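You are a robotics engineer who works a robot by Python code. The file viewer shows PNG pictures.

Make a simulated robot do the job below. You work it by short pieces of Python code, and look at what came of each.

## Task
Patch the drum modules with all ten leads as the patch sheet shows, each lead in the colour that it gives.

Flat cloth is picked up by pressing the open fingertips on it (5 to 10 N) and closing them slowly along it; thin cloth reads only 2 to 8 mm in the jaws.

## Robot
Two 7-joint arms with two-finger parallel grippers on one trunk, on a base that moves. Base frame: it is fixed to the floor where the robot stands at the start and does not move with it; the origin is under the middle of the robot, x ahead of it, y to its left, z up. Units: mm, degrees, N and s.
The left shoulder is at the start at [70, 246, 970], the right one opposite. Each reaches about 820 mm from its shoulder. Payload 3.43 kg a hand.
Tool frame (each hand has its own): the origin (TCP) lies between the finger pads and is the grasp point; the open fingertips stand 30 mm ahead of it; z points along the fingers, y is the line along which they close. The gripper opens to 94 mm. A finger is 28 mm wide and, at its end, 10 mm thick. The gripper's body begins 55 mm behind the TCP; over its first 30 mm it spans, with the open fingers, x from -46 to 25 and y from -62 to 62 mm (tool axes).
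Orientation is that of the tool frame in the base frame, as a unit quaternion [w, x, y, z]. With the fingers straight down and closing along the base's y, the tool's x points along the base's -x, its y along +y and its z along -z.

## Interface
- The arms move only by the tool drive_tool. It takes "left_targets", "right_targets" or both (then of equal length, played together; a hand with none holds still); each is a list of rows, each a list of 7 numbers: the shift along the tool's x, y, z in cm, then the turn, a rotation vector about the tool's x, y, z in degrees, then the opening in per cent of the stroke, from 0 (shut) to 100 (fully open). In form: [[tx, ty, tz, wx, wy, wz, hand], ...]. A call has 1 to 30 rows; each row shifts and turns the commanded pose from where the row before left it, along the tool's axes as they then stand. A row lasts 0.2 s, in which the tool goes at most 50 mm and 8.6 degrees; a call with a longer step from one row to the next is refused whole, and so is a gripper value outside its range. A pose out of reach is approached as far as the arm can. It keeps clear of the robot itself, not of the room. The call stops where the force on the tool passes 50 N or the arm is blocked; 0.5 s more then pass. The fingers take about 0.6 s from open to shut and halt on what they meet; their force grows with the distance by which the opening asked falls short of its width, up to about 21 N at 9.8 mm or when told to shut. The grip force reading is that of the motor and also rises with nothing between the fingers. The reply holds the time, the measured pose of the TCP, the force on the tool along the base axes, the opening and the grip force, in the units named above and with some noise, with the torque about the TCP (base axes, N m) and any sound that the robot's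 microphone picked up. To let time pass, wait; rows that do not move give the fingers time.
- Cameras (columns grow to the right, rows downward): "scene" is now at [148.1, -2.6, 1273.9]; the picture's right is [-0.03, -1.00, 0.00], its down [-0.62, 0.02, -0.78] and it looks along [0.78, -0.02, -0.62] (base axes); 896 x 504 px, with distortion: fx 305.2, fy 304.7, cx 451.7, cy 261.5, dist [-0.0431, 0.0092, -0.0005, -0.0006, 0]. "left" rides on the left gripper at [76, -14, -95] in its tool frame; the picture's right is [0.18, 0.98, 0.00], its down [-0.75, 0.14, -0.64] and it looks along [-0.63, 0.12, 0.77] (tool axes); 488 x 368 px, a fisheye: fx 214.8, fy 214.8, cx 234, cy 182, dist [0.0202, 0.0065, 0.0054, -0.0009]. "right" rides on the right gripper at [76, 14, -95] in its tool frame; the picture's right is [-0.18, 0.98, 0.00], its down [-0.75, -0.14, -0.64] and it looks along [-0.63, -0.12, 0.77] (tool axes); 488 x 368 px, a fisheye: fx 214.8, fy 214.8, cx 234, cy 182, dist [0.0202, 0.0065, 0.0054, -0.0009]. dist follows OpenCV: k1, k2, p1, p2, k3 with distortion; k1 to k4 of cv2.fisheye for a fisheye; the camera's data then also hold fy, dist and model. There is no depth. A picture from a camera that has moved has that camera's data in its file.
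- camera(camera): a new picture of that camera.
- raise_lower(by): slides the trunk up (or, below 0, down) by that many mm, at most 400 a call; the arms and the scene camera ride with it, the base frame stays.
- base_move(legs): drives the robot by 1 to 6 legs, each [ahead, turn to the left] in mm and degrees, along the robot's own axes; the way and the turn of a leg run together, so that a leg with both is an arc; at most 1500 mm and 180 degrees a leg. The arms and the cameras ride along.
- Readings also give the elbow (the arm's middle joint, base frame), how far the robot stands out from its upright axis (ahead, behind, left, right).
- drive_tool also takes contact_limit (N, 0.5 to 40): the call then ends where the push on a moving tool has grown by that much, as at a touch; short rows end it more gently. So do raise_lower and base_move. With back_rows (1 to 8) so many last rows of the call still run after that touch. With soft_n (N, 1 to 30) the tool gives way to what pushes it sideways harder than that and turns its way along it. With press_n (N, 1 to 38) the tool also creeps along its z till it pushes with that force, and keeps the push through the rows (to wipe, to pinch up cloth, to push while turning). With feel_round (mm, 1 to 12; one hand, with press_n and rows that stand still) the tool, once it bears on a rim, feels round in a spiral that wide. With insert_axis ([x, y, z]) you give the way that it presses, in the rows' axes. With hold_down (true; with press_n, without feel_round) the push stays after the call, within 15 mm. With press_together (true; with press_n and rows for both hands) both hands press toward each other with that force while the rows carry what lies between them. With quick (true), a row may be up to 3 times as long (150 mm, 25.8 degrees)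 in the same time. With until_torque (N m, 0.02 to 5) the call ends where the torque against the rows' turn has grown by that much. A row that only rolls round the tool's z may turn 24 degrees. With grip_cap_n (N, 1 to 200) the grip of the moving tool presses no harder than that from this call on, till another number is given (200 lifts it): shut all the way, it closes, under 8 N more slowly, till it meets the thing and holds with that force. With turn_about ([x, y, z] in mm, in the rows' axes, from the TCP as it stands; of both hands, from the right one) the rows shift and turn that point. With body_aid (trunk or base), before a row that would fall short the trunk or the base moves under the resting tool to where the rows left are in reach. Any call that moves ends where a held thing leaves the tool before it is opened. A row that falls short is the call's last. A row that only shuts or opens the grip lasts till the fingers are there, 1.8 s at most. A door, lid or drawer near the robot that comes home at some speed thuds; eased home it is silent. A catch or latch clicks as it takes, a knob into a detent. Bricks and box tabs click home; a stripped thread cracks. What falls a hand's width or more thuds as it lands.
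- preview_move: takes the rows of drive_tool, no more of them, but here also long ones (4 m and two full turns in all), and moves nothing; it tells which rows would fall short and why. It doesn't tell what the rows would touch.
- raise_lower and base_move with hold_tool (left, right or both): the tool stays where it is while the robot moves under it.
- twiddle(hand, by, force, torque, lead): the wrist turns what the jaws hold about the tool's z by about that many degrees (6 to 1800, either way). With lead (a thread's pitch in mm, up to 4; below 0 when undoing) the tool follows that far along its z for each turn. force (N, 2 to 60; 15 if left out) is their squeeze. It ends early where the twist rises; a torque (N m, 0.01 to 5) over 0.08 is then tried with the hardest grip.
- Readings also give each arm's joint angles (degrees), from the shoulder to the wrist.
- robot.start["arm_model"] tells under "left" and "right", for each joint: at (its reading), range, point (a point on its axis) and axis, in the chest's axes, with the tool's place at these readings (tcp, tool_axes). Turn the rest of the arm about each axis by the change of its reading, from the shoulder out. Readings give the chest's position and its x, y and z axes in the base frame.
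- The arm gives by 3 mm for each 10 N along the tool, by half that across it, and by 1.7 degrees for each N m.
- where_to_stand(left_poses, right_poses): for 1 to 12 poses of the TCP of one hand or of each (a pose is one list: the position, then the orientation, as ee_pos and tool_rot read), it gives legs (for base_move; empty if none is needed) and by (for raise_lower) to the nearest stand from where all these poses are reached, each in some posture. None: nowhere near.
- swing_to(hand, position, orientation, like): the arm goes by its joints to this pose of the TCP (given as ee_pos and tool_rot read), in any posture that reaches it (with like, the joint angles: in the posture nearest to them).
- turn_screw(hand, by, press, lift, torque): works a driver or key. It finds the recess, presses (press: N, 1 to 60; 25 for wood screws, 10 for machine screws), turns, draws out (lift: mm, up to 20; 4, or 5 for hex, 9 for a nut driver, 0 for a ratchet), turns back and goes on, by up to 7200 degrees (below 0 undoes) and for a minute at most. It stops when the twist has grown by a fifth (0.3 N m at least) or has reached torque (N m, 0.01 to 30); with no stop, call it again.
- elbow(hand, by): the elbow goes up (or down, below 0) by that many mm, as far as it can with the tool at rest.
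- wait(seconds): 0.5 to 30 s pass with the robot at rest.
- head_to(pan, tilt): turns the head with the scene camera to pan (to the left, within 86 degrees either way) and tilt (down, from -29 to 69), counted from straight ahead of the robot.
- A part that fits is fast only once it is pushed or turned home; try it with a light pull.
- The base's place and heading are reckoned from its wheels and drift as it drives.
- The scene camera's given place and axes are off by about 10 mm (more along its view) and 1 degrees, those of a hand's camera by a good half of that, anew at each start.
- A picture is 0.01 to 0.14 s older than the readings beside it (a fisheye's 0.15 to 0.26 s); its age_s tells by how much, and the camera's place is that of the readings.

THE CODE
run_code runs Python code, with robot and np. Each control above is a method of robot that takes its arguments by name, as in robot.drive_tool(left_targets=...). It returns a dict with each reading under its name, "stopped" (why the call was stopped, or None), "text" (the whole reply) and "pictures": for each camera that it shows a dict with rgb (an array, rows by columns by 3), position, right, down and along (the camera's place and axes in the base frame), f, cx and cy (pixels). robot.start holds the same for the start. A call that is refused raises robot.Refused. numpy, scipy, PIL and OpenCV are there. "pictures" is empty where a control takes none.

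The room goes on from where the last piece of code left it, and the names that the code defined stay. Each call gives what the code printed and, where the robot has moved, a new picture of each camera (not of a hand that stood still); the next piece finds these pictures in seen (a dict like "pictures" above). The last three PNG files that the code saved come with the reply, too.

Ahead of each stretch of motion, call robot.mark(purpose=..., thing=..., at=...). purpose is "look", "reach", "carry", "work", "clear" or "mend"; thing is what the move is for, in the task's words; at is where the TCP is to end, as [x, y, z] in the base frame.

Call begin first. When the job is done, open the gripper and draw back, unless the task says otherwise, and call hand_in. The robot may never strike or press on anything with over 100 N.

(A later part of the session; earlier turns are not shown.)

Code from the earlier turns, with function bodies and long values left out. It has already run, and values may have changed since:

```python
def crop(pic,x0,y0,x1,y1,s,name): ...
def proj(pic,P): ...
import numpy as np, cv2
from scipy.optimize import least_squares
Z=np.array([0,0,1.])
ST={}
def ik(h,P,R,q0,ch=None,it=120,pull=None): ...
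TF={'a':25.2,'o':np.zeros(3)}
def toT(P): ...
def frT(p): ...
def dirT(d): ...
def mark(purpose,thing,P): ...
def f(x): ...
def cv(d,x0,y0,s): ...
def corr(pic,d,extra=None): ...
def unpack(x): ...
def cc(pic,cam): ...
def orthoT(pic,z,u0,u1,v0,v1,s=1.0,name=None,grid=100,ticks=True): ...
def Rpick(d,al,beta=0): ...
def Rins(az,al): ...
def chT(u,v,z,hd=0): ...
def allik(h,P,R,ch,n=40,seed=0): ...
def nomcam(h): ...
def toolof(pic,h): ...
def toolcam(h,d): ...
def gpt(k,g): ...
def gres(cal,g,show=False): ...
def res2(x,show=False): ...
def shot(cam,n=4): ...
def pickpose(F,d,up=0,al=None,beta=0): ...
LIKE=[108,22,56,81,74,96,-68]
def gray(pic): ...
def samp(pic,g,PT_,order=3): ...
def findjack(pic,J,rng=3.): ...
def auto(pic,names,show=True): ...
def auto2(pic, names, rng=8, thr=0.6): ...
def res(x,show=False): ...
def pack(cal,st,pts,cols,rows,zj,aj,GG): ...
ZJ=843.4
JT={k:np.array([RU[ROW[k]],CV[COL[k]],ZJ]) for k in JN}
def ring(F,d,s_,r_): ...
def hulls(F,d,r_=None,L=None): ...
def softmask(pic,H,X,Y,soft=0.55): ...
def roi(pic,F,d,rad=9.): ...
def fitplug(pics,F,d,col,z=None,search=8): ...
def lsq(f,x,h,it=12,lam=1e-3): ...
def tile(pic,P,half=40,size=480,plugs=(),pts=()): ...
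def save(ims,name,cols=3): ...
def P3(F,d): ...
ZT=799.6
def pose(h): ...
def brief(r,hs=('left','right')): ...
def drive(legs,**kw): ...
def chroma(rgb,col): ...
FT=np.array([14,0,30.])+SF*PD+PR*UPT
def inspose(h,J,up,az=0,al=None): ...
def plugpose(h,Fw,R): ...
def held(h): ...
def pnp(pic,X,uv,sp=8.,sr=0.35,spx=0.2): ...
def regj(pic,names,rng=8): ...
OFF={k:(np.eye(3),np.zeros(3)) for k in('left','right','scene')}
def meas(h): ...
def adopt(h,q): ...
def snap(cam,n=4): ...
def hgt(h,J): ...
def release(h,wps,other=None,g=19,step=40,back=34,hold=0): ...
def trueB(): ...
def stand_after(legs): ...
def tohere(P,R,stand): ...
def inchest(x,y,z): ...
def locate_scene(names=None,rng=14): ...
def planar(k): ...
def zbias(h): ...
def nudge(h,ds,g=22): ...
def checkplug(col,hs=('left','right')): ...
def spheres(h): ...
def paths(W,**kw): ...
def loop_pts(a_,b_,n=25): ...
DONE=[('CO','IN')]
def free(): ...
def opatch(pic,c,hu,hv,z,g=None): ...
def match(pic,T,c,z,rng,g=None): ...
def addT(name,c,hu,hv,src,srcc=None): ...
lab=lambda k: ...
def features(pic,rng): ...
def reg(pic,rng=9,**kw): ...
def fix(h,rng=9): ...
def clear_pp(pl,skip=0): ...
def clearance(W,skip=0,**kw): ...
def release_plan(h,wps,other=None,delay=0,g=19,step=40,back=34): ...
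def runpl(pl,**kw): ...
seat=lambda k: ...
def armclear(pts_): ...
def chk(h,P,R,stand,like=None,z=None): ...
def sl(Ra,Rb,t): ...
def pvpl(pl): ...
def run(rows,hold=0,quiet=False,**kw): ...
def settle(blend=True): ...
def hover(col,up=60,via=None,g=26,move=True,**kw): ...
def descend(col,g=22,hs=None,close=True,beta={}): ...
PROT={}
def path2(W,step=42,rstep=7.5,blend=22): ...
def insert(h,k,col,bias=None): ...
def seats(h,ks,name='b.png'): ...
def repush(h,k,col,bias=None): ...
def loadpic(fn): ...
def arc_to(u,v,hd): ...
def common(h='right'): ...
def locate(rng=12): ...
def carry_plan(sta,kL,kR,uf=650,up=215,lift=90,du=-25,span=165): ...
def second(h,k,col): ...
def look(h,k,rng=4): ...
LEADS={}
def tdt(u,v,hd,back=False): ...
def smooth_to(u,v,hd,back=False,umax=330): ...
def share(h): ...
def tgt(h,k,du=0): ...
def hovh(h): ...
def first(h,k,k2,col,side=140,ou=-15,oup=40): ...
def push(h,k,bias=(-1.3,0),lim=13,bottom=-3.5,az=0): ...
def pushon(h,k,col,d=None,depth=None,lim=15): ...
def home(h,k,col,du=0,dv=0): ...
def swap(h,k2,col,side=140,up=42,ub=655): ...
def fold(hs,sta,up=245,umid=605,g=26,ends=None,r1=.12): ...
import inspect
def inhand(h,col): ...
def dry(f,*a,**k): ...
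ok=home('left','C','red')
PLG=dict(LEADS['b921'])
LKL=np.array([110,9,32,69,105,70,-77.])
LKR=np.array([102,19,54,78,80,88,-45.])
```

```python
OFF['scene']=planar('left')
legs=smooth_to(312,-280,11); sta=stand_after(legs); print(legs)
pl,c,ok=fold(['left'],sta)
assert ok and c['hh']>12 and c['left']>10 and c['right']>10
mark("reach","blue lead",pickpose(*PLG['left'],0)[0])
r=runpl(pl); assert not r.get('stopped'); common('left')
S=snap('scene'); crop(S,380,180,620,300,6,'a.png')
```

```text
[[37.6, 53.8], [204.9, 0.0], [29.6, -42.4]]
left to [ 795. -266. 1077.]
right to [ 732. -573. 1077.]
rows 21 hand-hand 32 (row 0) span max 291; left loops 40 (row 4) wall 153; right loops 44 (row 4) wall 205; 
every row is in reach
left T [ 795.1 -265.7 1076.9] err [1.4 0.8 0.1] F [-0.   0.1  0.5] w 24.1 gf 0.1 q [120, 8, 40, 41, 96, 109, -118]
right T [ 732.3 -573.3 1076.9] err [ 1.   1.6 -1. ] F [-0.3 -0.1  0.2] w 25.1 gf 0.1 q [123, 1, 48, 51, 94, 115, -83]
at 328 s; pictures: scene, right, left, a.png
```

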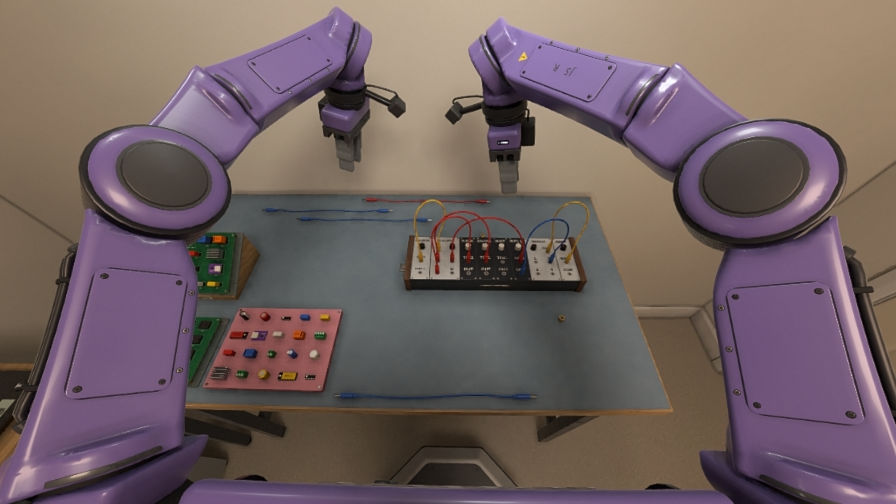

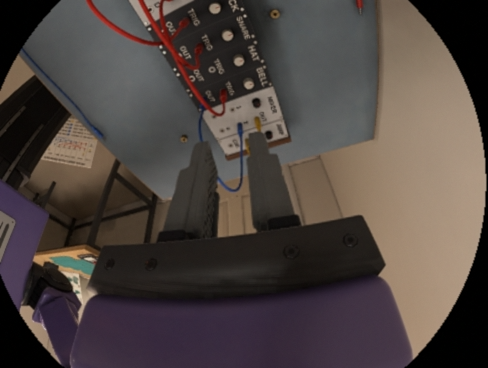

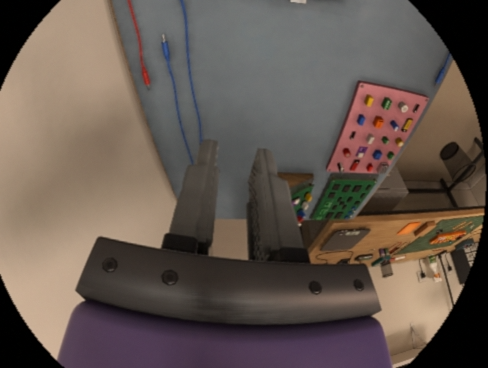

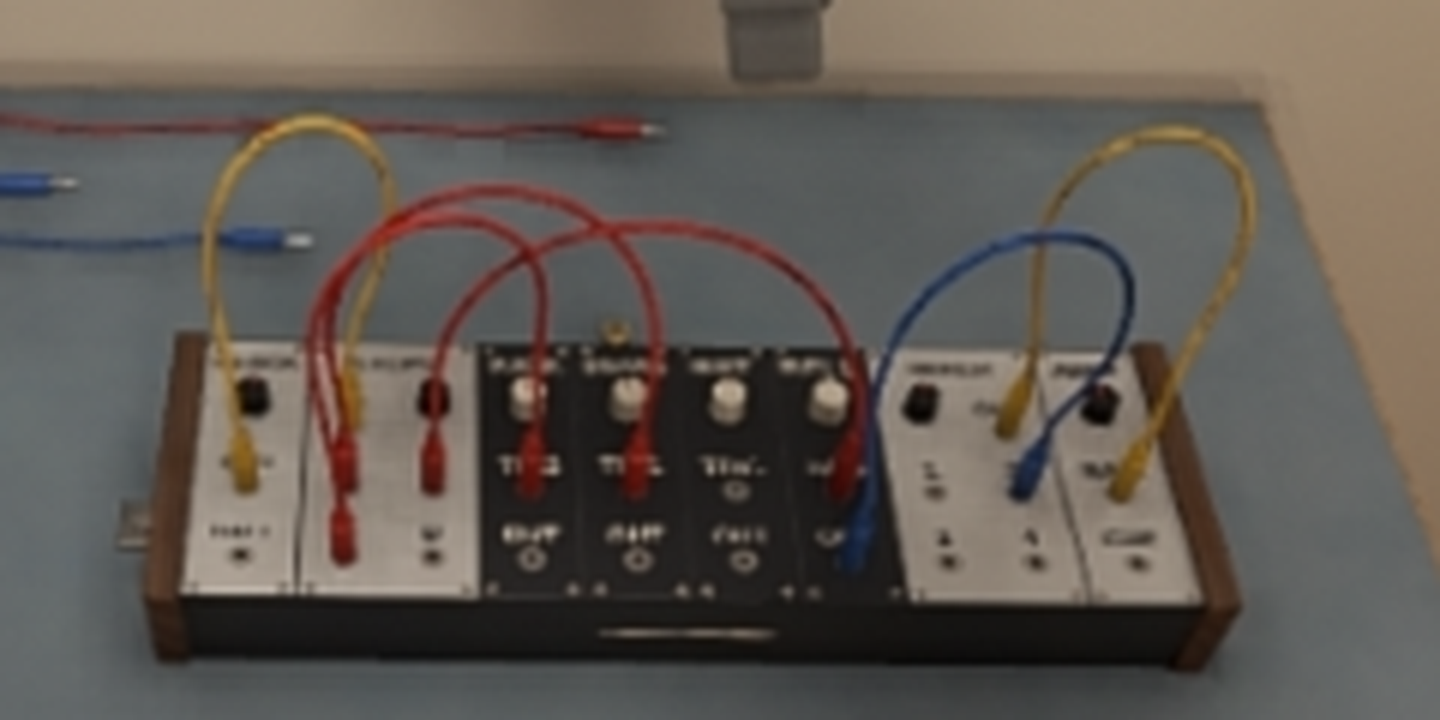

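```python
r=drive(legs); assert not r.get('stopped'); q=locate(18)
print(toT(trueB()[0]).round(0),trueB()[1]-TF['a'])
for h in PLG: print(h,toT(pose(h)[0]).round(0),toT(pickpose(*PLG[h],60)[0]).round(0))
W={h:[(*pickpose(*PLG[h],60),26)] for h in PLG}; pl=path2(W); c=clear_pp(pl); ok=pvpl(pl)
assert ok and c['right']>15 and q.get('n',0)>=4
hover('b')
```

```text
base T [ 323.  -284.1    0. ] hd 9.1 chest z 1126.7 out [712.0, 272.0, 342.0, 315.0]
left T [ 929.6   47.  1079. ] err [] F [-0.5  0.5 -0.2] w 24.1 gf 0.1 q [120, 8, 40, 41, 96, 110, -118]
right T [ 923.3 -268.6 1078.7] err [] F [-0.3  0.7  0.6] w 25.1 gf 0.2 q [123, 2, 49, 52, 94, 115, -82]
  reg scene [ 5.72  9.3  -0.81 -0.06 -0.15 -0.1 ] n 19 rms 0.09 lHALF lD lM1 lM3 lHT lKO lSO lHO lBO CLOCK HALF D KO SO HT HO M1 M3 M4 | out []
[ 319. -273.    0.] 10.191174045541455
left [ 936.   56. 1079.] [920.  57. 892.]
right [ 930. -260. 1079.] [ 919. -257.  892.]
rows 6 hand-hand 53 (row 5) span max 292; left loops 389 (row 5) wall 9; right loops 212 (row 5) wall 14; 
every row is in reach
rows 6 hand-hand 53 (row 5) span max 292; left loops 389 (row 5) wall 9; right loops 212 (row 5) wall 14; 
left T [919.6  57.1 891.9] err [ 1.2 -0.8  0.7] F [ 0.2 -0.5 -0.5] w 24.1 gf 0.0 q [107, 15, 43, 58, 93, 84, -93]
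right T [ 918.8 -256.9  891.9] err [-4.4  0.2 -1.8] F [-0.3 -0.1 -0.5] w 25.1 gf 0.1 q [107, 6, 50, 64, 90, 91, -60]
  resync right [-4.2  0.6 -2.4] 0.3
left [920.69  82.66] moved [1.  3.4] {'r': np.float64(4.51), 'rms': 0.07, 'yaw': np.float64(90.8)}
right [ 919.83 -279.24] moved [ 1.  -0.1] {'r': np.float64(4.67), 'rms': 0.067, 'yaw': np.float64(-91.1)}
at 336 s; pictures: scene, right, left, a.png
```

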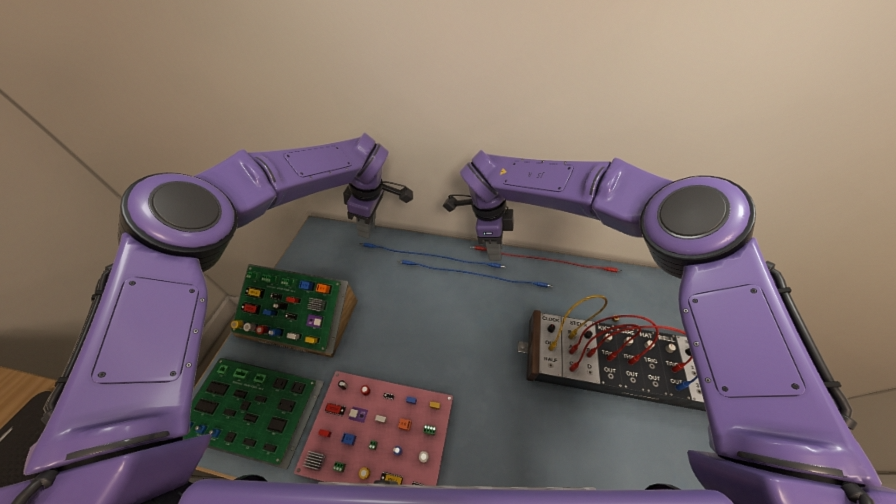

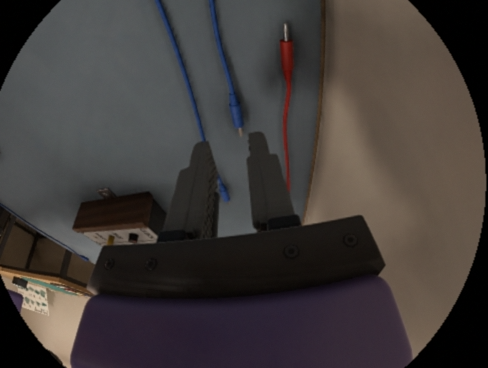

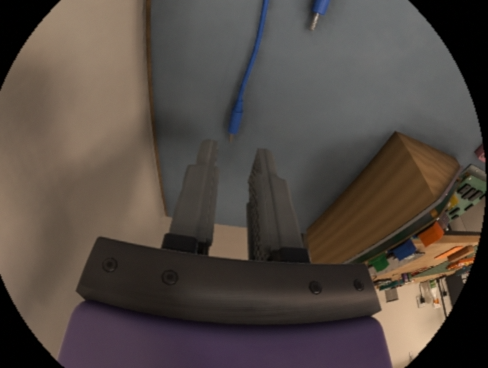

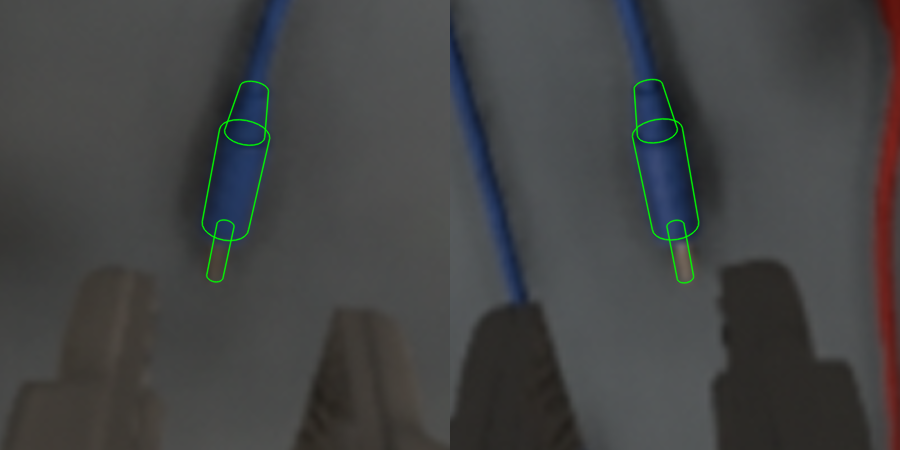

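```python
mark("reach","blue lead",pickpose(*PLG['left'],0)[0])
ok=descend('b'); print(ok,PROT,[ST[h+'_opening'] for h in PLG] if 'left_opening' in ST else '')
```

```text
left Fz 4.5 corner z 800.2 plug in tool [-11.8  -2.2  30.6] {'r': np.float64(3.86), 'rms': 0.163, 'yaw': np.float64(90.5)}
right Fz 2.9 corner z 800.0 plug in tool [-12.7  -1.8  30.8] {'r': np.float64(3.91), 'rms': 0.151, 'yaw': np.float64(-90.5)}
NOT CLOSED
False {'left': np.float64(-1.8357018911811576), 'right': np.float64(-0.9363521301519597)}
at 339 s; pictures: scene, right, left, a.png
```

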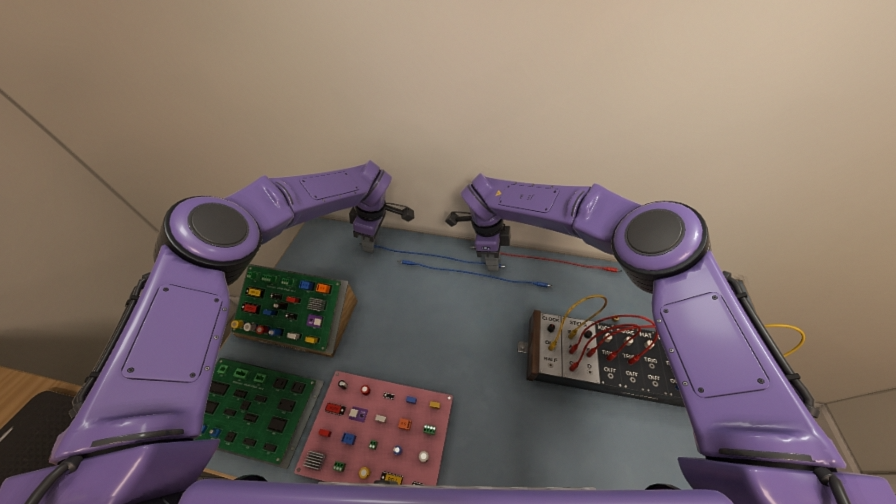

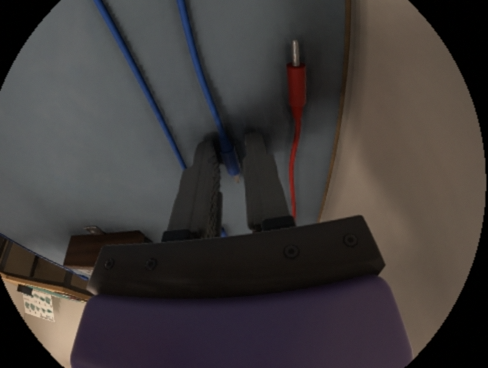

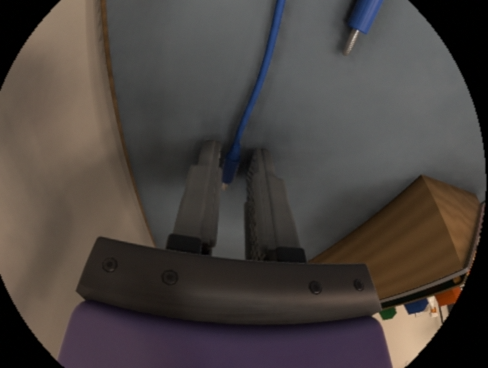

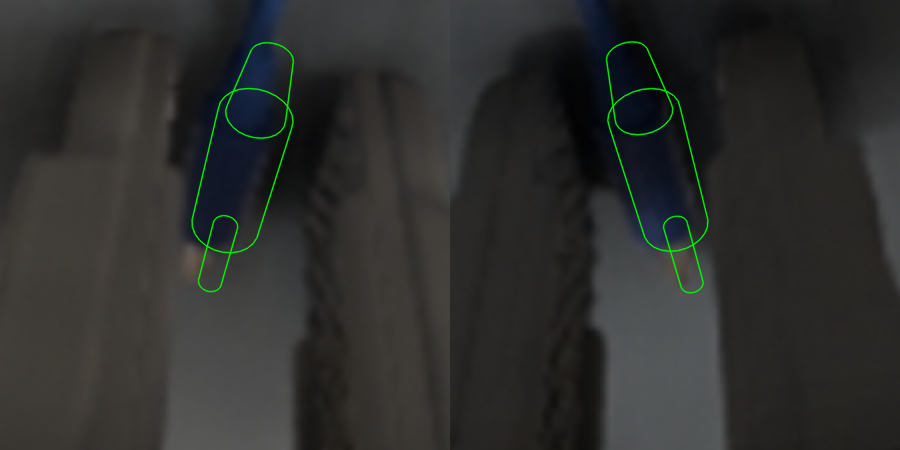

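```python
r=run({h:[[0,0,0,0,0,0,0]] for h in PLG}); PROT.update(left=-0.3,right=0.0)
print(JT['KO'],JT['M1'])
legs=smooth_to(140,-560,0,back=True); print(legs); sta=stand_after(legs)
W=carry_plan(sta,'KO','M1',uf=660,du=-25,up=205); pl=path2(W); c=clear_pp(pl); print(pvpl(pl))
chk('left',*inspose('left',JT['KO'],0),sta); chk('right',*inspose('right',JT['M1'],0),sta)
save([tile(snap(h),held(h)[0],45,450,[held(h)]) for h in PLG],'a.png')
```

```text
left T [921.   60.4 830.4] err [-1.5 -0.4  2.3] F [-1.7  1.   5.6] w 8.2 gf 20.9 q [100, 14, 44, 53, 92, 79, -90]
right T [ 920.3 -257.   829.1] err [ 2.9 -0.6  3.1] F [-1.6 -0.3  2.8] w 8.8 gf 21.0 q [99, 3, 50, 56, 89, 88, -59]
[ 672.17 -507.55  843.4 ] [ 706.17 -668.55  843.4 ]
[[-38.2, 54.7], [-267.1, 0.0], [-45.3, -64.9]]
left [ 794. -132. 1070.]
right [ 823. -294. 1070.]
rows 20 hand-hand 49 (row 1) span max 291; left loops 214 (row 19) wall 28; right loops 82 (row 16) wall 29; 
every row is in reach
True
   left [ 91.  18.  49. 115. -39. 114.  91.] err 0.0 elbow [ 493. -247. 1113.] wrist [ 459. -508.  904.] forearm clear 163
   right [ 94.  28.  46. 116. -39. 102.  97.] err 0.0 elbow [ 476. -924. 1122.] wrist [ 493. -668.  904.] forearm clear 131
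at 340 s; pictures: scene, right, left, a.png
```

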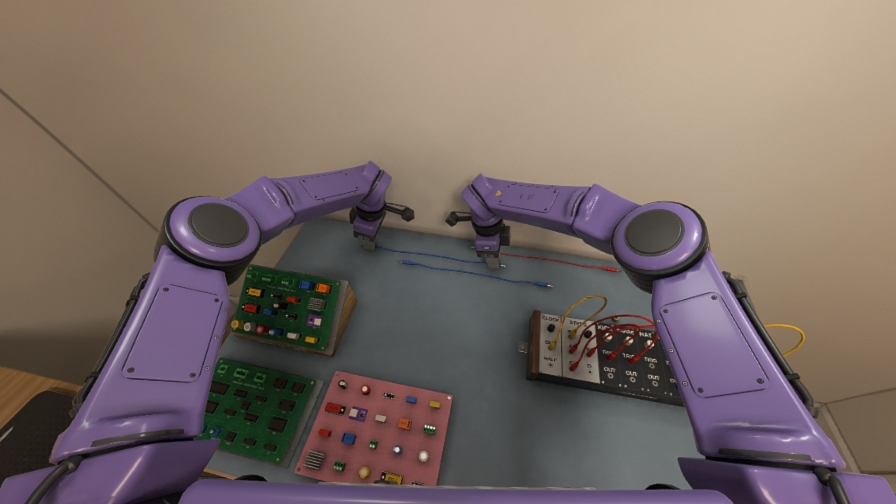

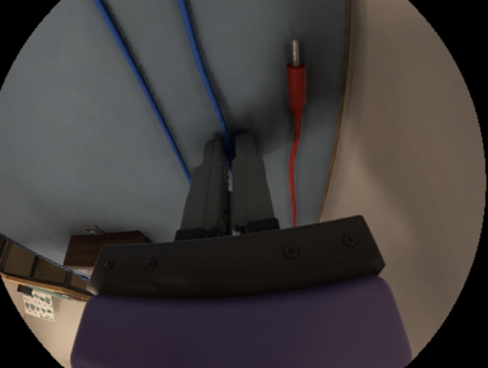

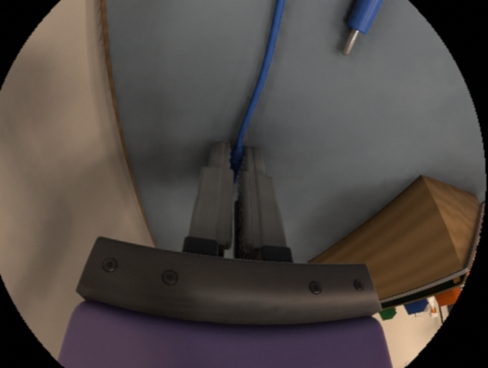

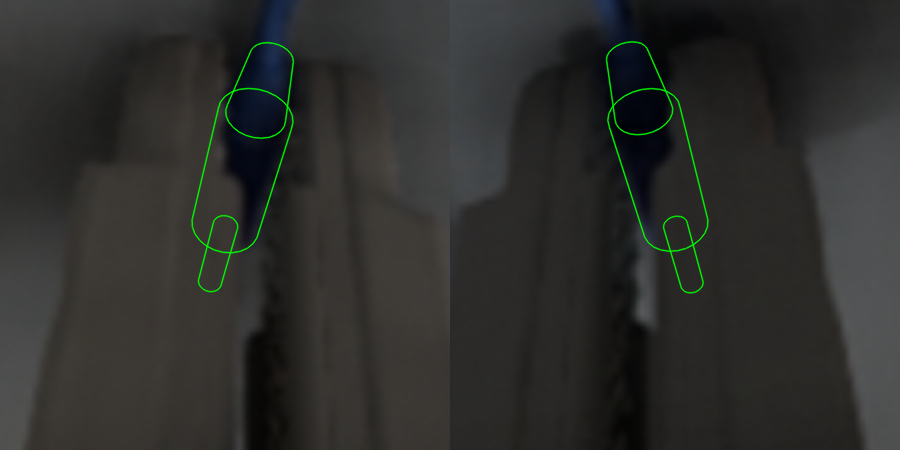

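```python
mark("carry","blue lead to KICK OUT and MIXER 1",inspose('right',[660,-670,ZJ],205)[0])
r=runpl(pl); assert not r.get('stopped')
r=drive(legs); settle(); q=fix('left',16)
if q is not None and q['n']>=3: share('left')
q2=fix('right',6)
for h in('left','right'): print(h,toT(held(h)[0]).round(1))
save([tile(snap(h),held(h)[0],45,450,[held(h)]) for h in PLG],'a.png')
pl=dry(first,'right','M1','KO','blue')
for h in pl: print(h,[tuple(toT(P+R@FT).round(0).astype(int).tolist()) for P,R,g in pl[h]])
```

```text
left T [ 793.8 -131.9 1069.9] err [-1.9  0.5 -0.6] F [-0.4  0.3 -0.2] w 8.2 gf 20.7 q [127, 25, 58, 134, -4, 106, 88]
right T [ 823.  -294.3 1069.9] err [ 2.8 -0.4  2.6] F [-0.7  1.5 -0.7] w 8.8 gf 20.9 q [129, 39, 54, 140, -7, 99, 87]
base T [ 144.4 -549.5    0. ] hd -0.1 chest z 1125.2 out [526.0, 272.0, 419.0, 484.0]
left T [ 635.  -478.1 1069.1] err [] F [-0.2 -0.   0. ] w 8.2 gf 21.2 q [127, 25, 58, 134, -4, 106, 88]
right T [ 643.3 -645.1 1071.5] err [] F [ 0.6  0.3 -0.4] w 8.8 gf 20.8 q [129, 39, 53, 140, -7, 99, 87]
  reg left [ -3.52 -11.18  -2.09   0.09  -0.01  -0.14] n 4 rms 0.10 lHALF lM3 HALF M3 | out []
too few []
NO FIX right
left [ 658.9 -488.9 1045.5]
right [ 666.8 -655.5 1050.1]
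rows 7 hand-hand 50 (row 4) span max 169; right loops 10 (row 2) wall 292; left loops 33 (row 1) wall 338; 
every row is in reach
right [(667, -657, 1030), (669, -660, 997), (670, -663, 964), (671, -666, 931), (674, -668, 898), (699, -669, 876), (704, -669, 864)]
left [(659, -491, 1028), (658, -495, 999), (658, -499, 970), (658, -504, 942), (657, -507, 913), (655, -508, 891), (657, -508, 883)]
at 352 s; pictures: scene, right, left, a.png
```

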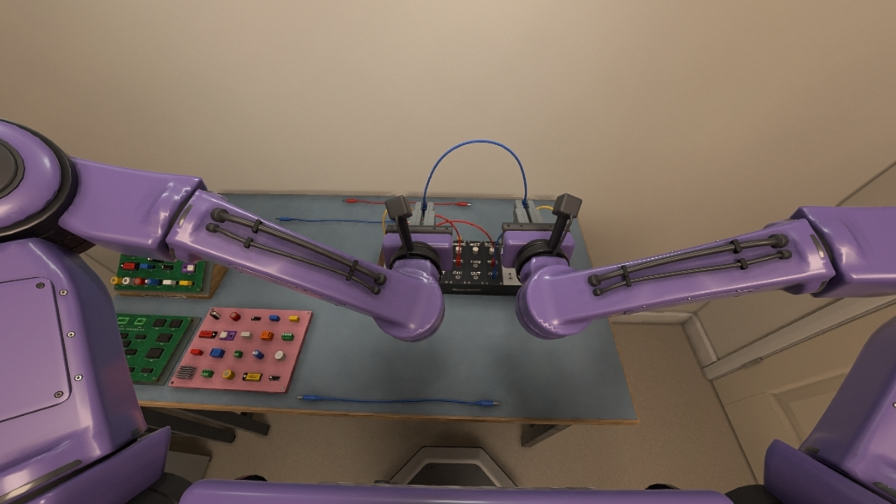

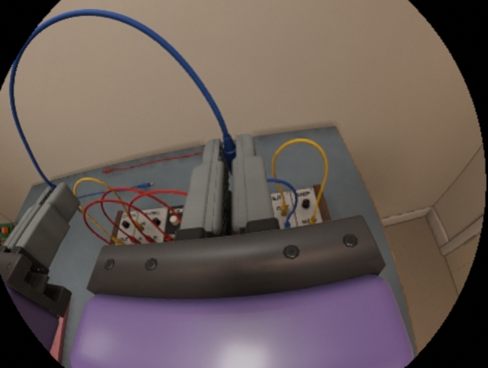

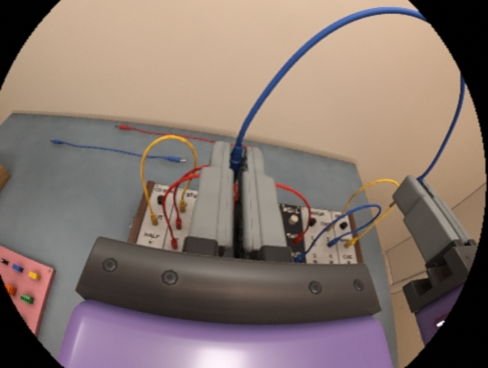

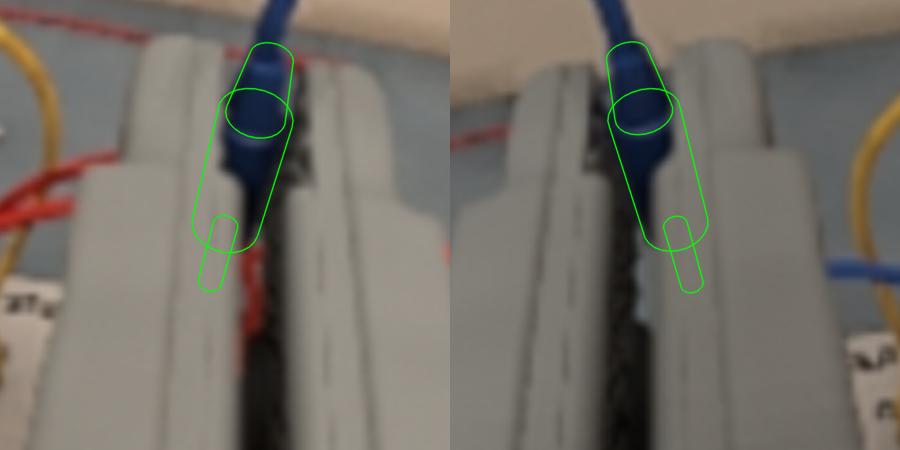

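```python
qs=reg(snap('scene',4),6)
UFRONT=660
pl=dry(first,'right','M1','KO','blue'); c=clear_pp(pl)
for h in pl: print(h,[tuple(toT(P+R@FT).round(0).astype(int).tolist()) for P,R,g in pl[h]])
assert c['right']>10
r=first('right','M1','KO','blue'); q,qo=look('right','M1',5)
```

```text
reg scene [ 2.63  1.38  0.29 -0.02 -0.02 -0.14] n 3 rms 0.15 lM3 lHO M3 | out []
rows 7 hand-hand 49 (row 3) span max 169; right loops 15 (row 6) wall 292; left loops 31 (row 1) wall 338; 
every row is in reach
rows 7 hand-hand 49 (row 3) span max 169; right loops 15 (row 6) wall 292; left loops 31 (row 1) wall 338; 
right [(663, -657, 1030), (660, -660, 995), (660, -663, 960), (660, -666, 925), (668, -669, 894), (698, -669, 876), (704, -669, 864)]
left [(659, -491, 1025), (659, -495, 994), (658, -500, 965), (658, -504, 936), (657, -508, 909), (655, -508, 891), (657, -508, 883)]
rows 7 hand-hand 49 (row 3) span max 169; right loops 15 (row 6) wall 292; left loops 31 (row 1) wall 338; 
every row is in reach
right T [ 677.  -669.   885.9] err [-0.5  1.7  1.5] F [-0.3  0.6 -0.2] w 8.8 gf 21.0 q [105, 24, 38, 121, -33, 104, 104]
left T [ 629.7 -507.6  904.9] err [-2.5 -0.8 -1.4] F [ 0.7 -0.3  0.7] w 8.2 gf 20.9 q [108, 7, 43, 122, -24, 116, 101]
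  reg right [ 0.13  0.48 -1.32 -0.06  0.   -0.29] n 15 rms 0.10 lD lM4 lCUE lKT lST lKO lSO lHO AMP KO SO HT HO M4 CUE | out []
  reg left [-0.51  0.25 -0.6   0.11 -0.04  0.02] n 11 rms 0.13 lHALF lD lM3 lHT lHO lBO HALF D HT HO M3 | out []
   over M1 [-1.8  0.8 20.4] F [-0.2  0.2  0.9]
at 355 s; pictures: scene, right, left, a.png
```

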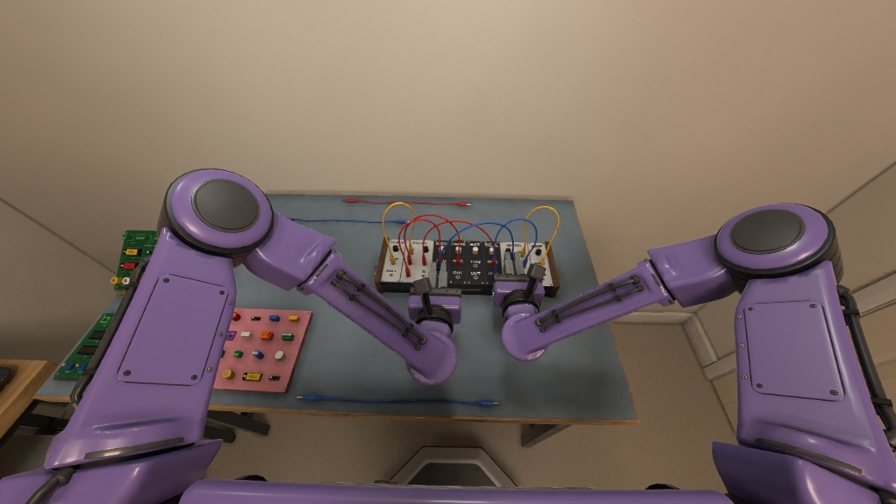

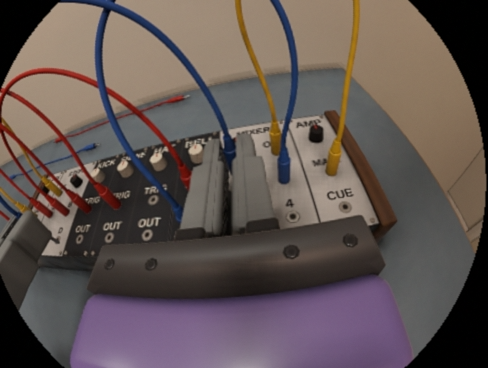

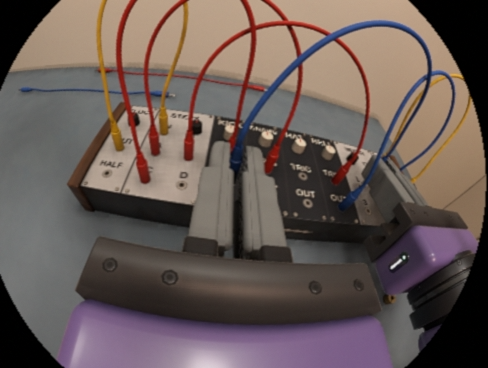

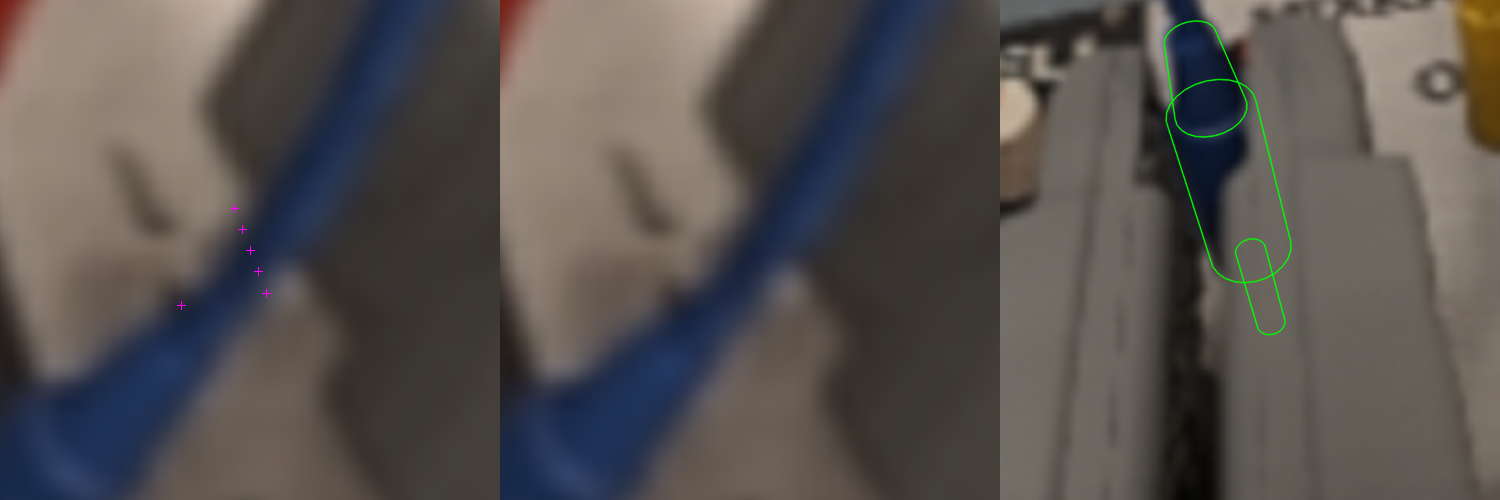

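```python
ok=home('right','M1','blue'); print(ok)
```

```text
right T [ 677.  -669.   862.1] err [-1.4  0.4  4.6] F [ 0.6  0.4 13.6] w 8.8 gf 21.1 q [102, 23, 36, 118, -36, 104, 105]
  | heard: snap
   height [-2.8  0.1  2.2]
True
at 358 s; pictures: scene, right
```

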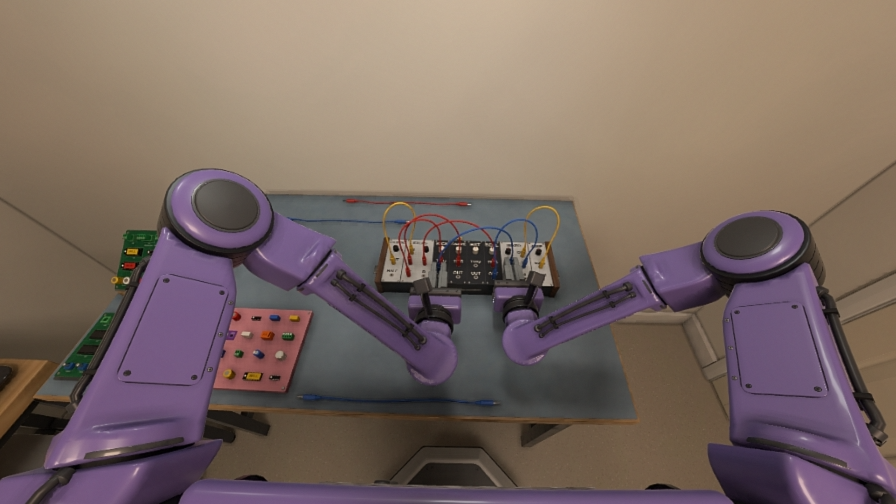

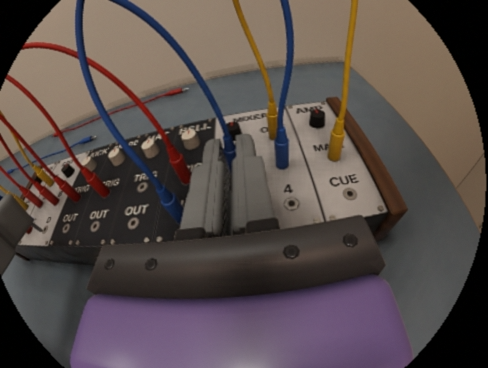

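```python
r=second('left','KO','blue'); q,qo=look('left','KO')
```

```text
rows 3 hand-hand 51 (row 2) span max 171; left loops 34 (row 2) wall 327; 
left T [ 642.8 -507.6  885.9] err [-1.   0.5  0.6] F [0.4 0.1 0.6] w 8.2 gf 21.0 q [104, 7, 42, 118, -26, 113, 103]
  resync right [-1.6  0.5  4.5] 1.0
  reg left [ 0.75  0.08  1.44 -0.19 -0.14 -0.17] n 9 rms 0.11 lHALF lD lHT lHO lBO HALF D HT HO | out []
  reg right [ 0.92 -0.68 -0.32 -0.02 -0.03  0.05] n 14 rms 0.14 lM4 lCUE lKT lST lKO lSO lHO AMP KO SO HT HO M4 CUE | out []
   over KO [-1.6  0.4 22.6] F [ 1.  -0.4  0.4]
at 361 s; pictures: scene, left, a.png
```

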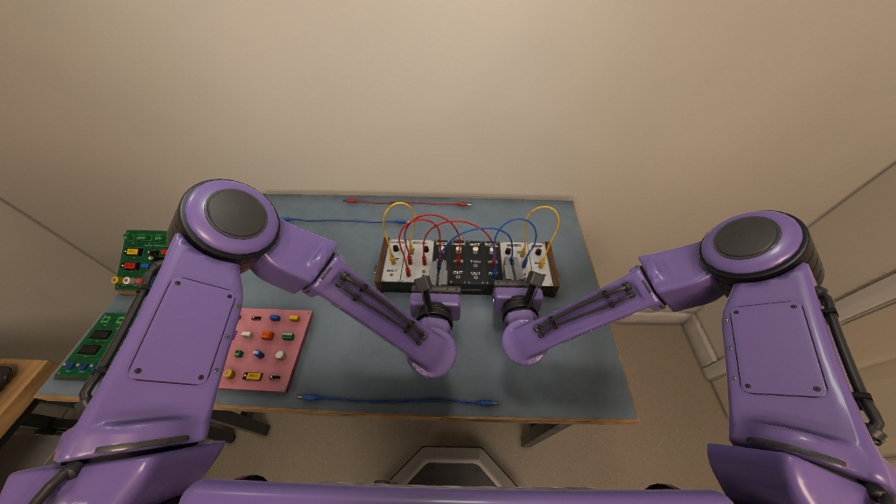

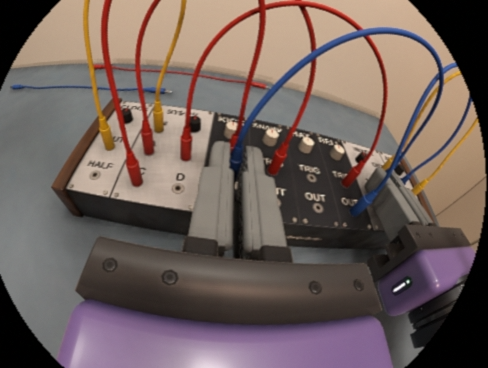

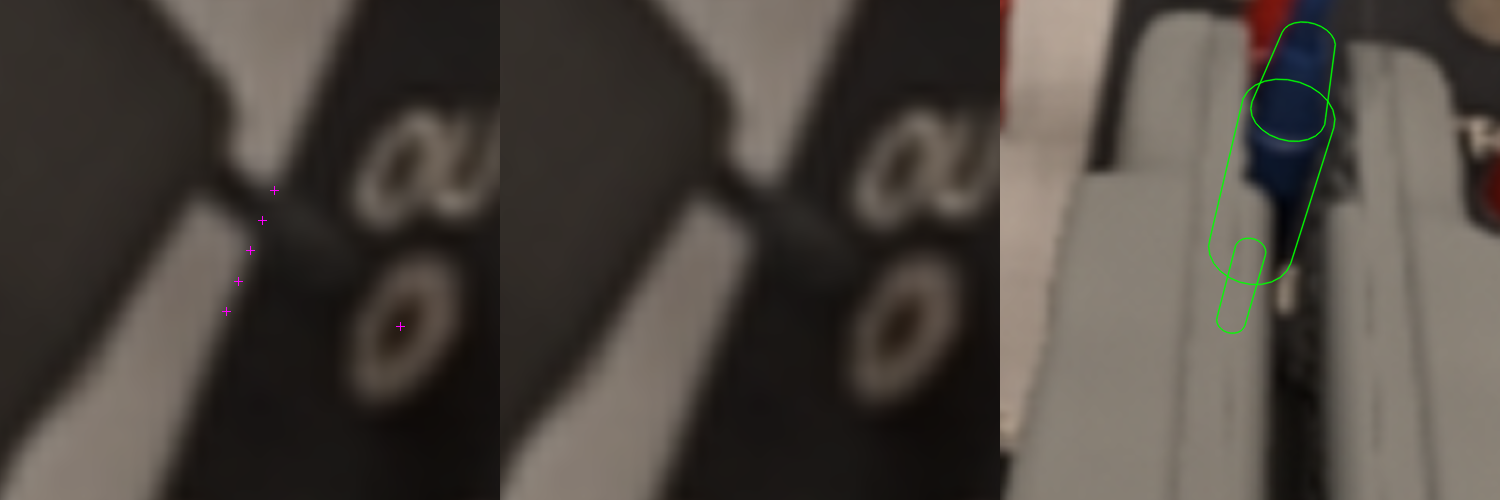

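```python
ok=home('left','KO','blue'); print(ok)
```

```text
STOPPED: stopped in row 18 (left hand): the force on the tool changed by as much as was asked; the commanded pose now l
left T [ 642.5 -506.9  868.7] err [-0.3  0.3  5.8] F [-3.9  0.6  2.2] w 8.3 gf 20.7 q [102, 5, 40, 115, -27, 114, 104]
  | heard: snap
   height [-1.9  0.7  4.1]
True
at 365 s; pictures: scene, left
```

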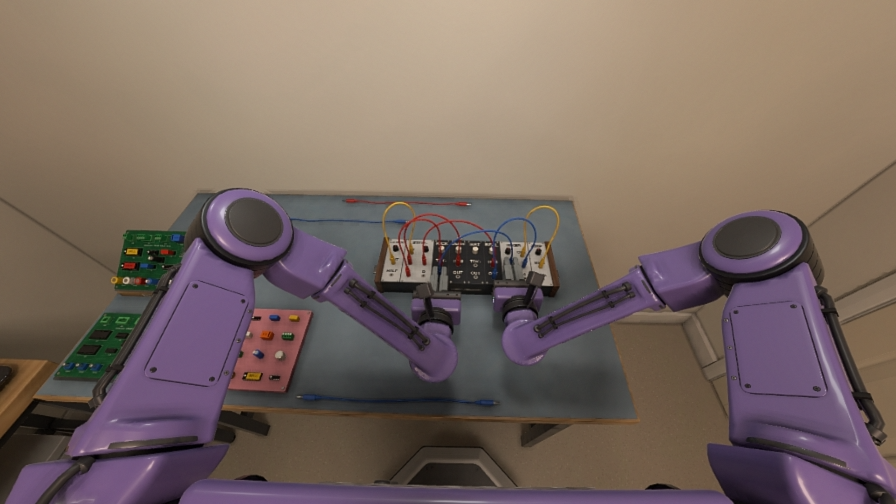

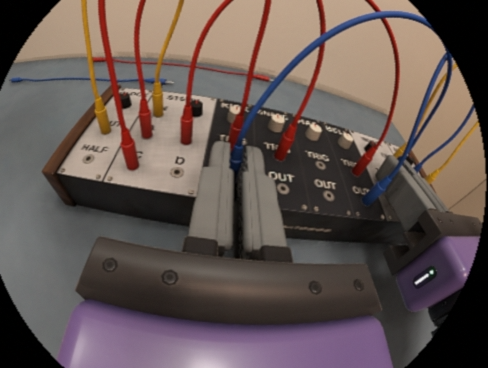

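```python
q=reg(snap('right',6),4); ql=reg(snap('left',6),4)
save([tile(q,seat('KO')[0],22,500,[seat('KO')]),tile(q,seat('KO')[0],22,500),tile(ql,seat('KO')[0]+15*Z,40,500,[seat('KO')]),tile(ql,seat('C')[0]+15*Z,40,500,[seat('C')]),tile(ql,seat('B')[0]+15*Z,40,500,[seat('B')]),tile(q,seat('KT')[0]+10*Z,22,500,[seat('KT')])],'a.png')
```

```text
reg right [-0.1  -0.02 -0.08 -0.   -0.14  0.08] n 14 rms 0.13 lM4 lCUE lKT lST lKO lSO lHO AMP HALF SO HT HO M4 CUE | out []
  reg left [-0.1  -0.76 -0.56  0.1   0.07  0.12] n 11 rms 0.12 lHALF lD lHT lSO lHO lBO HALF D SO HT HO | out []
at 365 s; pictures: a.png
```

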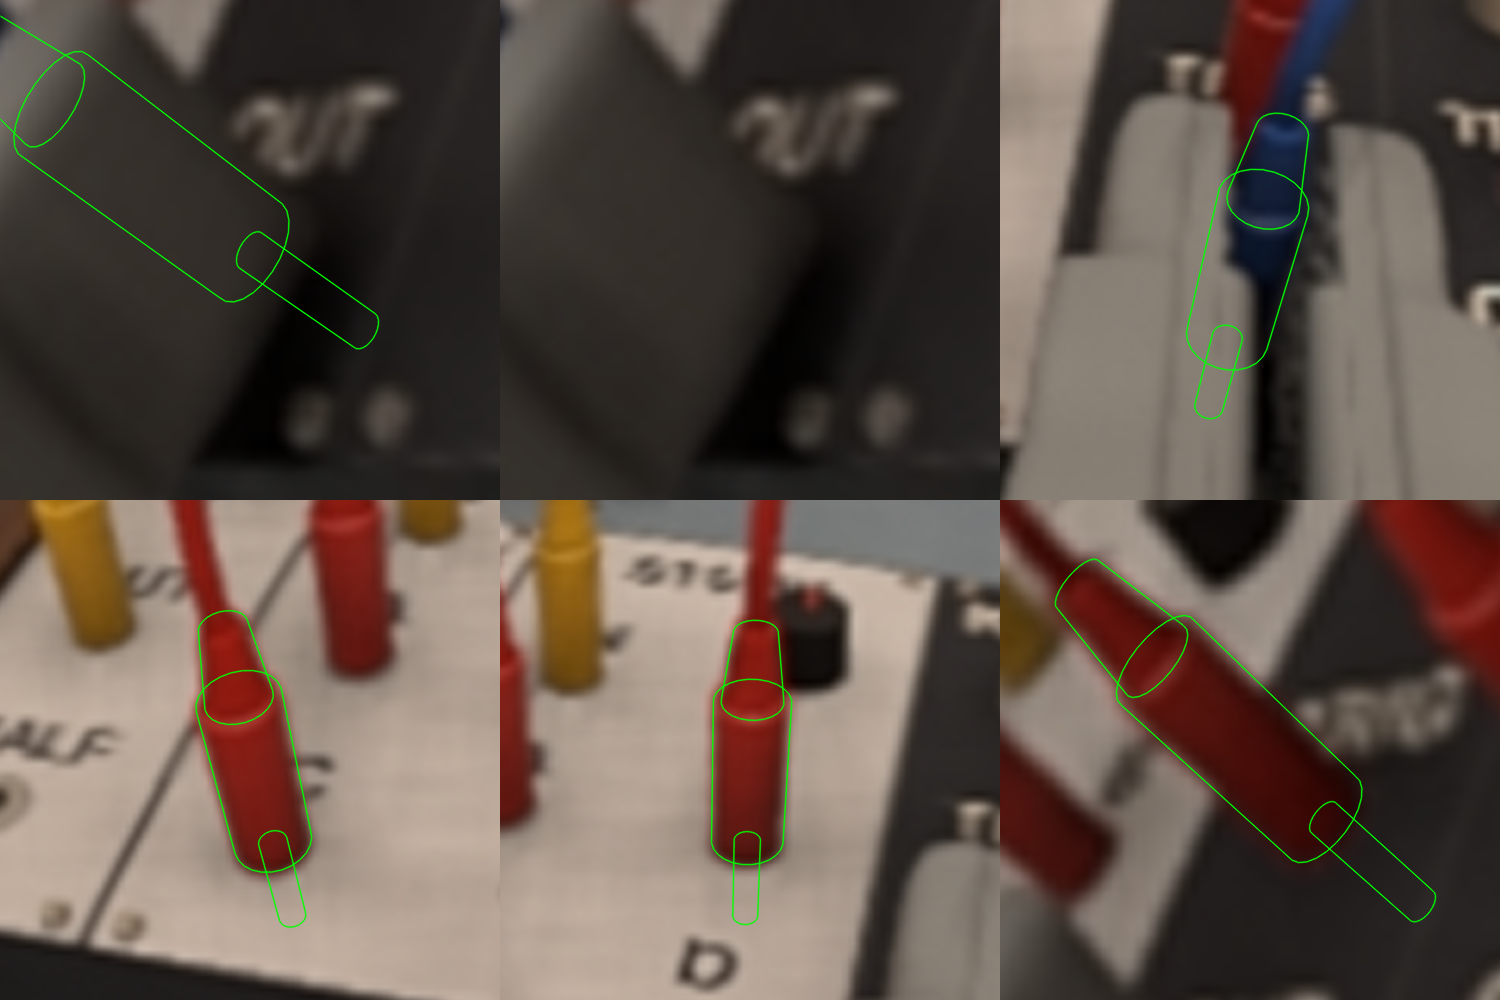

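```python
DONE.append(('KO','M1'))
PLG=dict(LEADS['far'])
def swpose(h,up=0,du=0,beta=28):
    F,d=PLG[h]; sg=1 if h=='left' else -1; R=Rpick(np.array([0,sg*1.]),0,-sg*beta)
    cs=[R@np.array([0,y,30.]) for y in(-10,10)]; c=min(cs,key=lambda x:x[2])
    return frT([F[0]+7.5+du,F[1]-sg*13,ZT+up])-c,R
# half width of the gripper rail from own camera
for h,px in(('left',[(98,237),(373,268),(77,292),(380,311)]),('right',[(92,246),(363,216),(86,290),(385,265)])):
    pic=snap(h,1); P,R=pic['P'],pic['R']
    for p_ in px:
        f=lambda x:proj(pic,P+R@np.array([x[0],x[1],-55.]))[0]-p_
        print(h,p_,least_squares(f,[10,0]).x.round(1),end='; ')
    print()
for st in[(305,-540,9),(305,-500,8),(305,-450,4)]:
    legs=smooth_to(*st); sta=stand_after(legs); print(st,legs)
    for h in PLG:
        lk=LKL if h=='left' else LKR
        chk(h,*swpose(h,0,0),sta,like=lk); chk(h,*swpose(h,0,-45),sta,like=lk); chk(h,*pickpose(PLG[h][0]-[43,0],PLG[h][1],0),sta,like=lk)
for h in PLG: P,R=swpose(h); print(h,toT(P).round(0),dirT(R[:,2]).round(2),toT(np.array([[x,y,-55] for x in(-46,25) for y in(-62,62)])@R.T+P)[:,0].max())
```

```text
left (98, 237) [ 26.1 -44.6]; left (373, 268) [22.8 49.8]; left (77, 292) [-49.2 -86.1]; left (380, 311) [-52.2 125.7]; 
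right (92, 246) [ 25.3 -49.7]; right (363, 216) [24.5 46. ]; right (86, 290) [ -23.6 -100.2]; right (385, 265) [-20.6  71.8]; 
(305, -540, 9) [[2.1, 3.1], [158.3, 0.0], [3.5, 5.1]]
   left [104.  19.  36.  64. 106.  34. -71.] err 0.0 elbow [ 596. -165. 1170.] wrist [ 879. -224.  999.] forearm clear 176
   left [113.  21.  27.  80. 101.  27. -56.] err 0.0 elbow [ 581. -155. 1209.] wrist [ 834. -224.  999.] forearm clear 163
   left [100.   6.  33.  46. 107.  77. -94.] err 0.0 elbow [ 619. -227. 1153.] wrist [ 923. -272. 1018.] forearm clear 143
   right [ 99.  19.  55.  77.  60.  59. -28.] err 0.0 elbow [ 701. -798. 1152.] wrist [ 876. -556.  999.] forearm clear 53
   right [ 98.  24.  58.  89.  49.  66. -22.] err 0.0 elbow [ 698. -825. 1150.] wrist [ 831. -556.  999.] forearm clear 39
   right [ 96.   6.  55.  54.  82.  91. -63.] err 0.0 elbow [ 700. -730. 1138.] wrist [ 921. -507. 1018.] forearm clear 59
(305, -500, 8) [[12.1, 17.4], [152.4, 0.0], [7.2, -10.2]]
   left [106.  16.  34.  67. 104.  33. -63.] err 0.0 elbow [ 607. -146. 1180.] wrist [ 879. -224.  999.] forearm clear 184
   left [114.  17.  27.  82.  97.  27. -47.] err 0.0 elbow [ 594. -137. 1217.] wrist [ 834. -224.  999.] forearm clear 163
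   left [101.   4.  33.  49. 107.  77. -89.] err 0.0 elbow [ 626. -203. 1158.] wrist [ 923. -272. 1018.] forearm clear 154
   right [100.  24.  54.  81.  59.  57. -29.] err 0.0 elbow [ 693. -790. 1156.] wrist [ 876. -556.  999.] forearm clear 53
   right [ 99.  30.  58.  93.  48.  64. -24.] err 0.0 elbow [ 686. -818. 1151.] wrist [ 831. -556.  999.] forearm clear 38
   right [ 98.  11.  54.  60.  81.  89. -63.] err 0.0 elbow [ 699. -724. 1146.] wrist [ 921. -507. 1018.] forearm clear 67
(305, -450, 4) [[24.3, 34.8], [148.1, 0.0], [22.1, -31.7]]
   left [110.  15.  30.  73. 100.  31. -49.] err 0.0 elbow [ 629. -122. 1198.] wrist [ 879. -224.  999.] forearm clear 192
   left [117.  16.  25.  87.  88.  27. -32.] err 0.0 elbow [ 616. -113. 1229.] wrist [ 834. -224.  999.] forearm clear 163
   left [104.   5.  33.  56. 107.  75. -81.] err 0.0 elbow [ 643. -170. 1173.] wrist [ 923. -272. 1018.] forearm clear 171
   right [100.  24.  53.  80.  62.  54. -34.] err 0.0 elbow [ 670. -770. 1156.] wrist [ 876. -556.  999.] forearm clear 52
   right [100.  31.  57.  92.  51.  60. -28.] err 0.0 elbow [ 660. -800. 1154.] wrist [ 831. -556.  999.] forearm clear 39
   right [ 98.  11.  54.  60.  81.  88. -67.] err 0.0 elbow [ 682. -705. 1146.] wrist [ 921. -507. 1018.] forearm clear 69
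left [ 968. -224.  831.] [ 0.47  0.   -0.88] 996.9570469294265
right [ 965. -556.  831.] [ 0.47  0.   -0.88] 993.6068629981816
(u, v, hd)
at 365 s; pictures: none, as the robot has not moved
```

```python
OFF['scene']=planar('left')
BETA=26
legs=[[162,9]]; sta=stand_after(legs); print(toT(sta[0]).round(0),sta[1]-TF['a'])
ends={h:tohere(*swpose(h,250,-45,BETA),sta) for h in PLG}
pl,c,ok=fold(['left','right'],sta,ends=ends,g=0)
for h in pl: print(h,[tuple(toT(P+R@FT).round(0).astype(int).tolist())+(round(g),) for P,R,g in pl[h]])
assert ok and c['hh']>12 and c['left']>10 and c['right']>10
mark("reach","red lead by the wall",swpose('left',0,0,BETA)[0])
r=runpl(pl); assert not r.get('stopped'); common('left')
S=snap('scene'); crop(S,350,180,590,300,6,'a.png')
```

```text
[ 303. -535.    0.] 9.699197674016613
left to [ 804. -339. 1081.]
right to [ 749. -667. 1081.]
rows 19 hand-hand 51 (row 0) span max 298; left loops 38 (row 7) wall 168; right loops 29 (row 15) wall 223; 
every row is in reach
left [(670, -507, 848, 0), (670, -507, 848, 19), (648, -506, 853, 19), (636, -493, 877, 19), (631, -479, 901, 19), (630, -467, 915, 19), (629, -455, 929, 20), (628, -443, 943, 20), (627, -430, 957, 20), (626, -418, 971, 21), (625, -405, 986, 21), (624, -392, 1000, 22), (623, -379, 1015, 22), (649, -368, 1024, 19), (688, -358, 1031, 15), (727, -349, 1037, 10), (766, -340, 1043, 6), (804, -330, 1050, 2), (820, -326, 1053, 0)]
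right [(704, -669, 846, 0), (704, -669, 846, 19), (680, -669, 851, 19), (652, -669, 875, 19), (631, -669, 899, 19), (629, -670, 913, 19), (628, -670, 927, 20), (626, -671, 941, 20), (625, -672, 955, 20), (624, -673, 969, 21), (623, -674, 984, 21), (621, -676, 998, 22), (620, -677, 1013, 22), (638, -678, 1023, 19), (666, -680, 1030, 15), (693, -681, 1036, 10), (721, -682, 1043, 6), (749, -684, 1050, 2), (760, -684, 1053, 0)]
left T [ 804.  -339.3 1080.9] err [-0.8 -0.9 -0.9] F [-0.5  0.6  0. ] w 0.2 gf 15.3 q [135, 26, 39, 77, 109, 63, -85]
right T [ 748.7 -667.  1080.9] err [ 3.6 -0.6 -1.3] F [ 0.5  0.4 -0.2] w 0.2 gf 16.3 q [138, 19, 46, 88, 94, 71, -47]
at 370 s; pictures: scene, right, left, a.png
```

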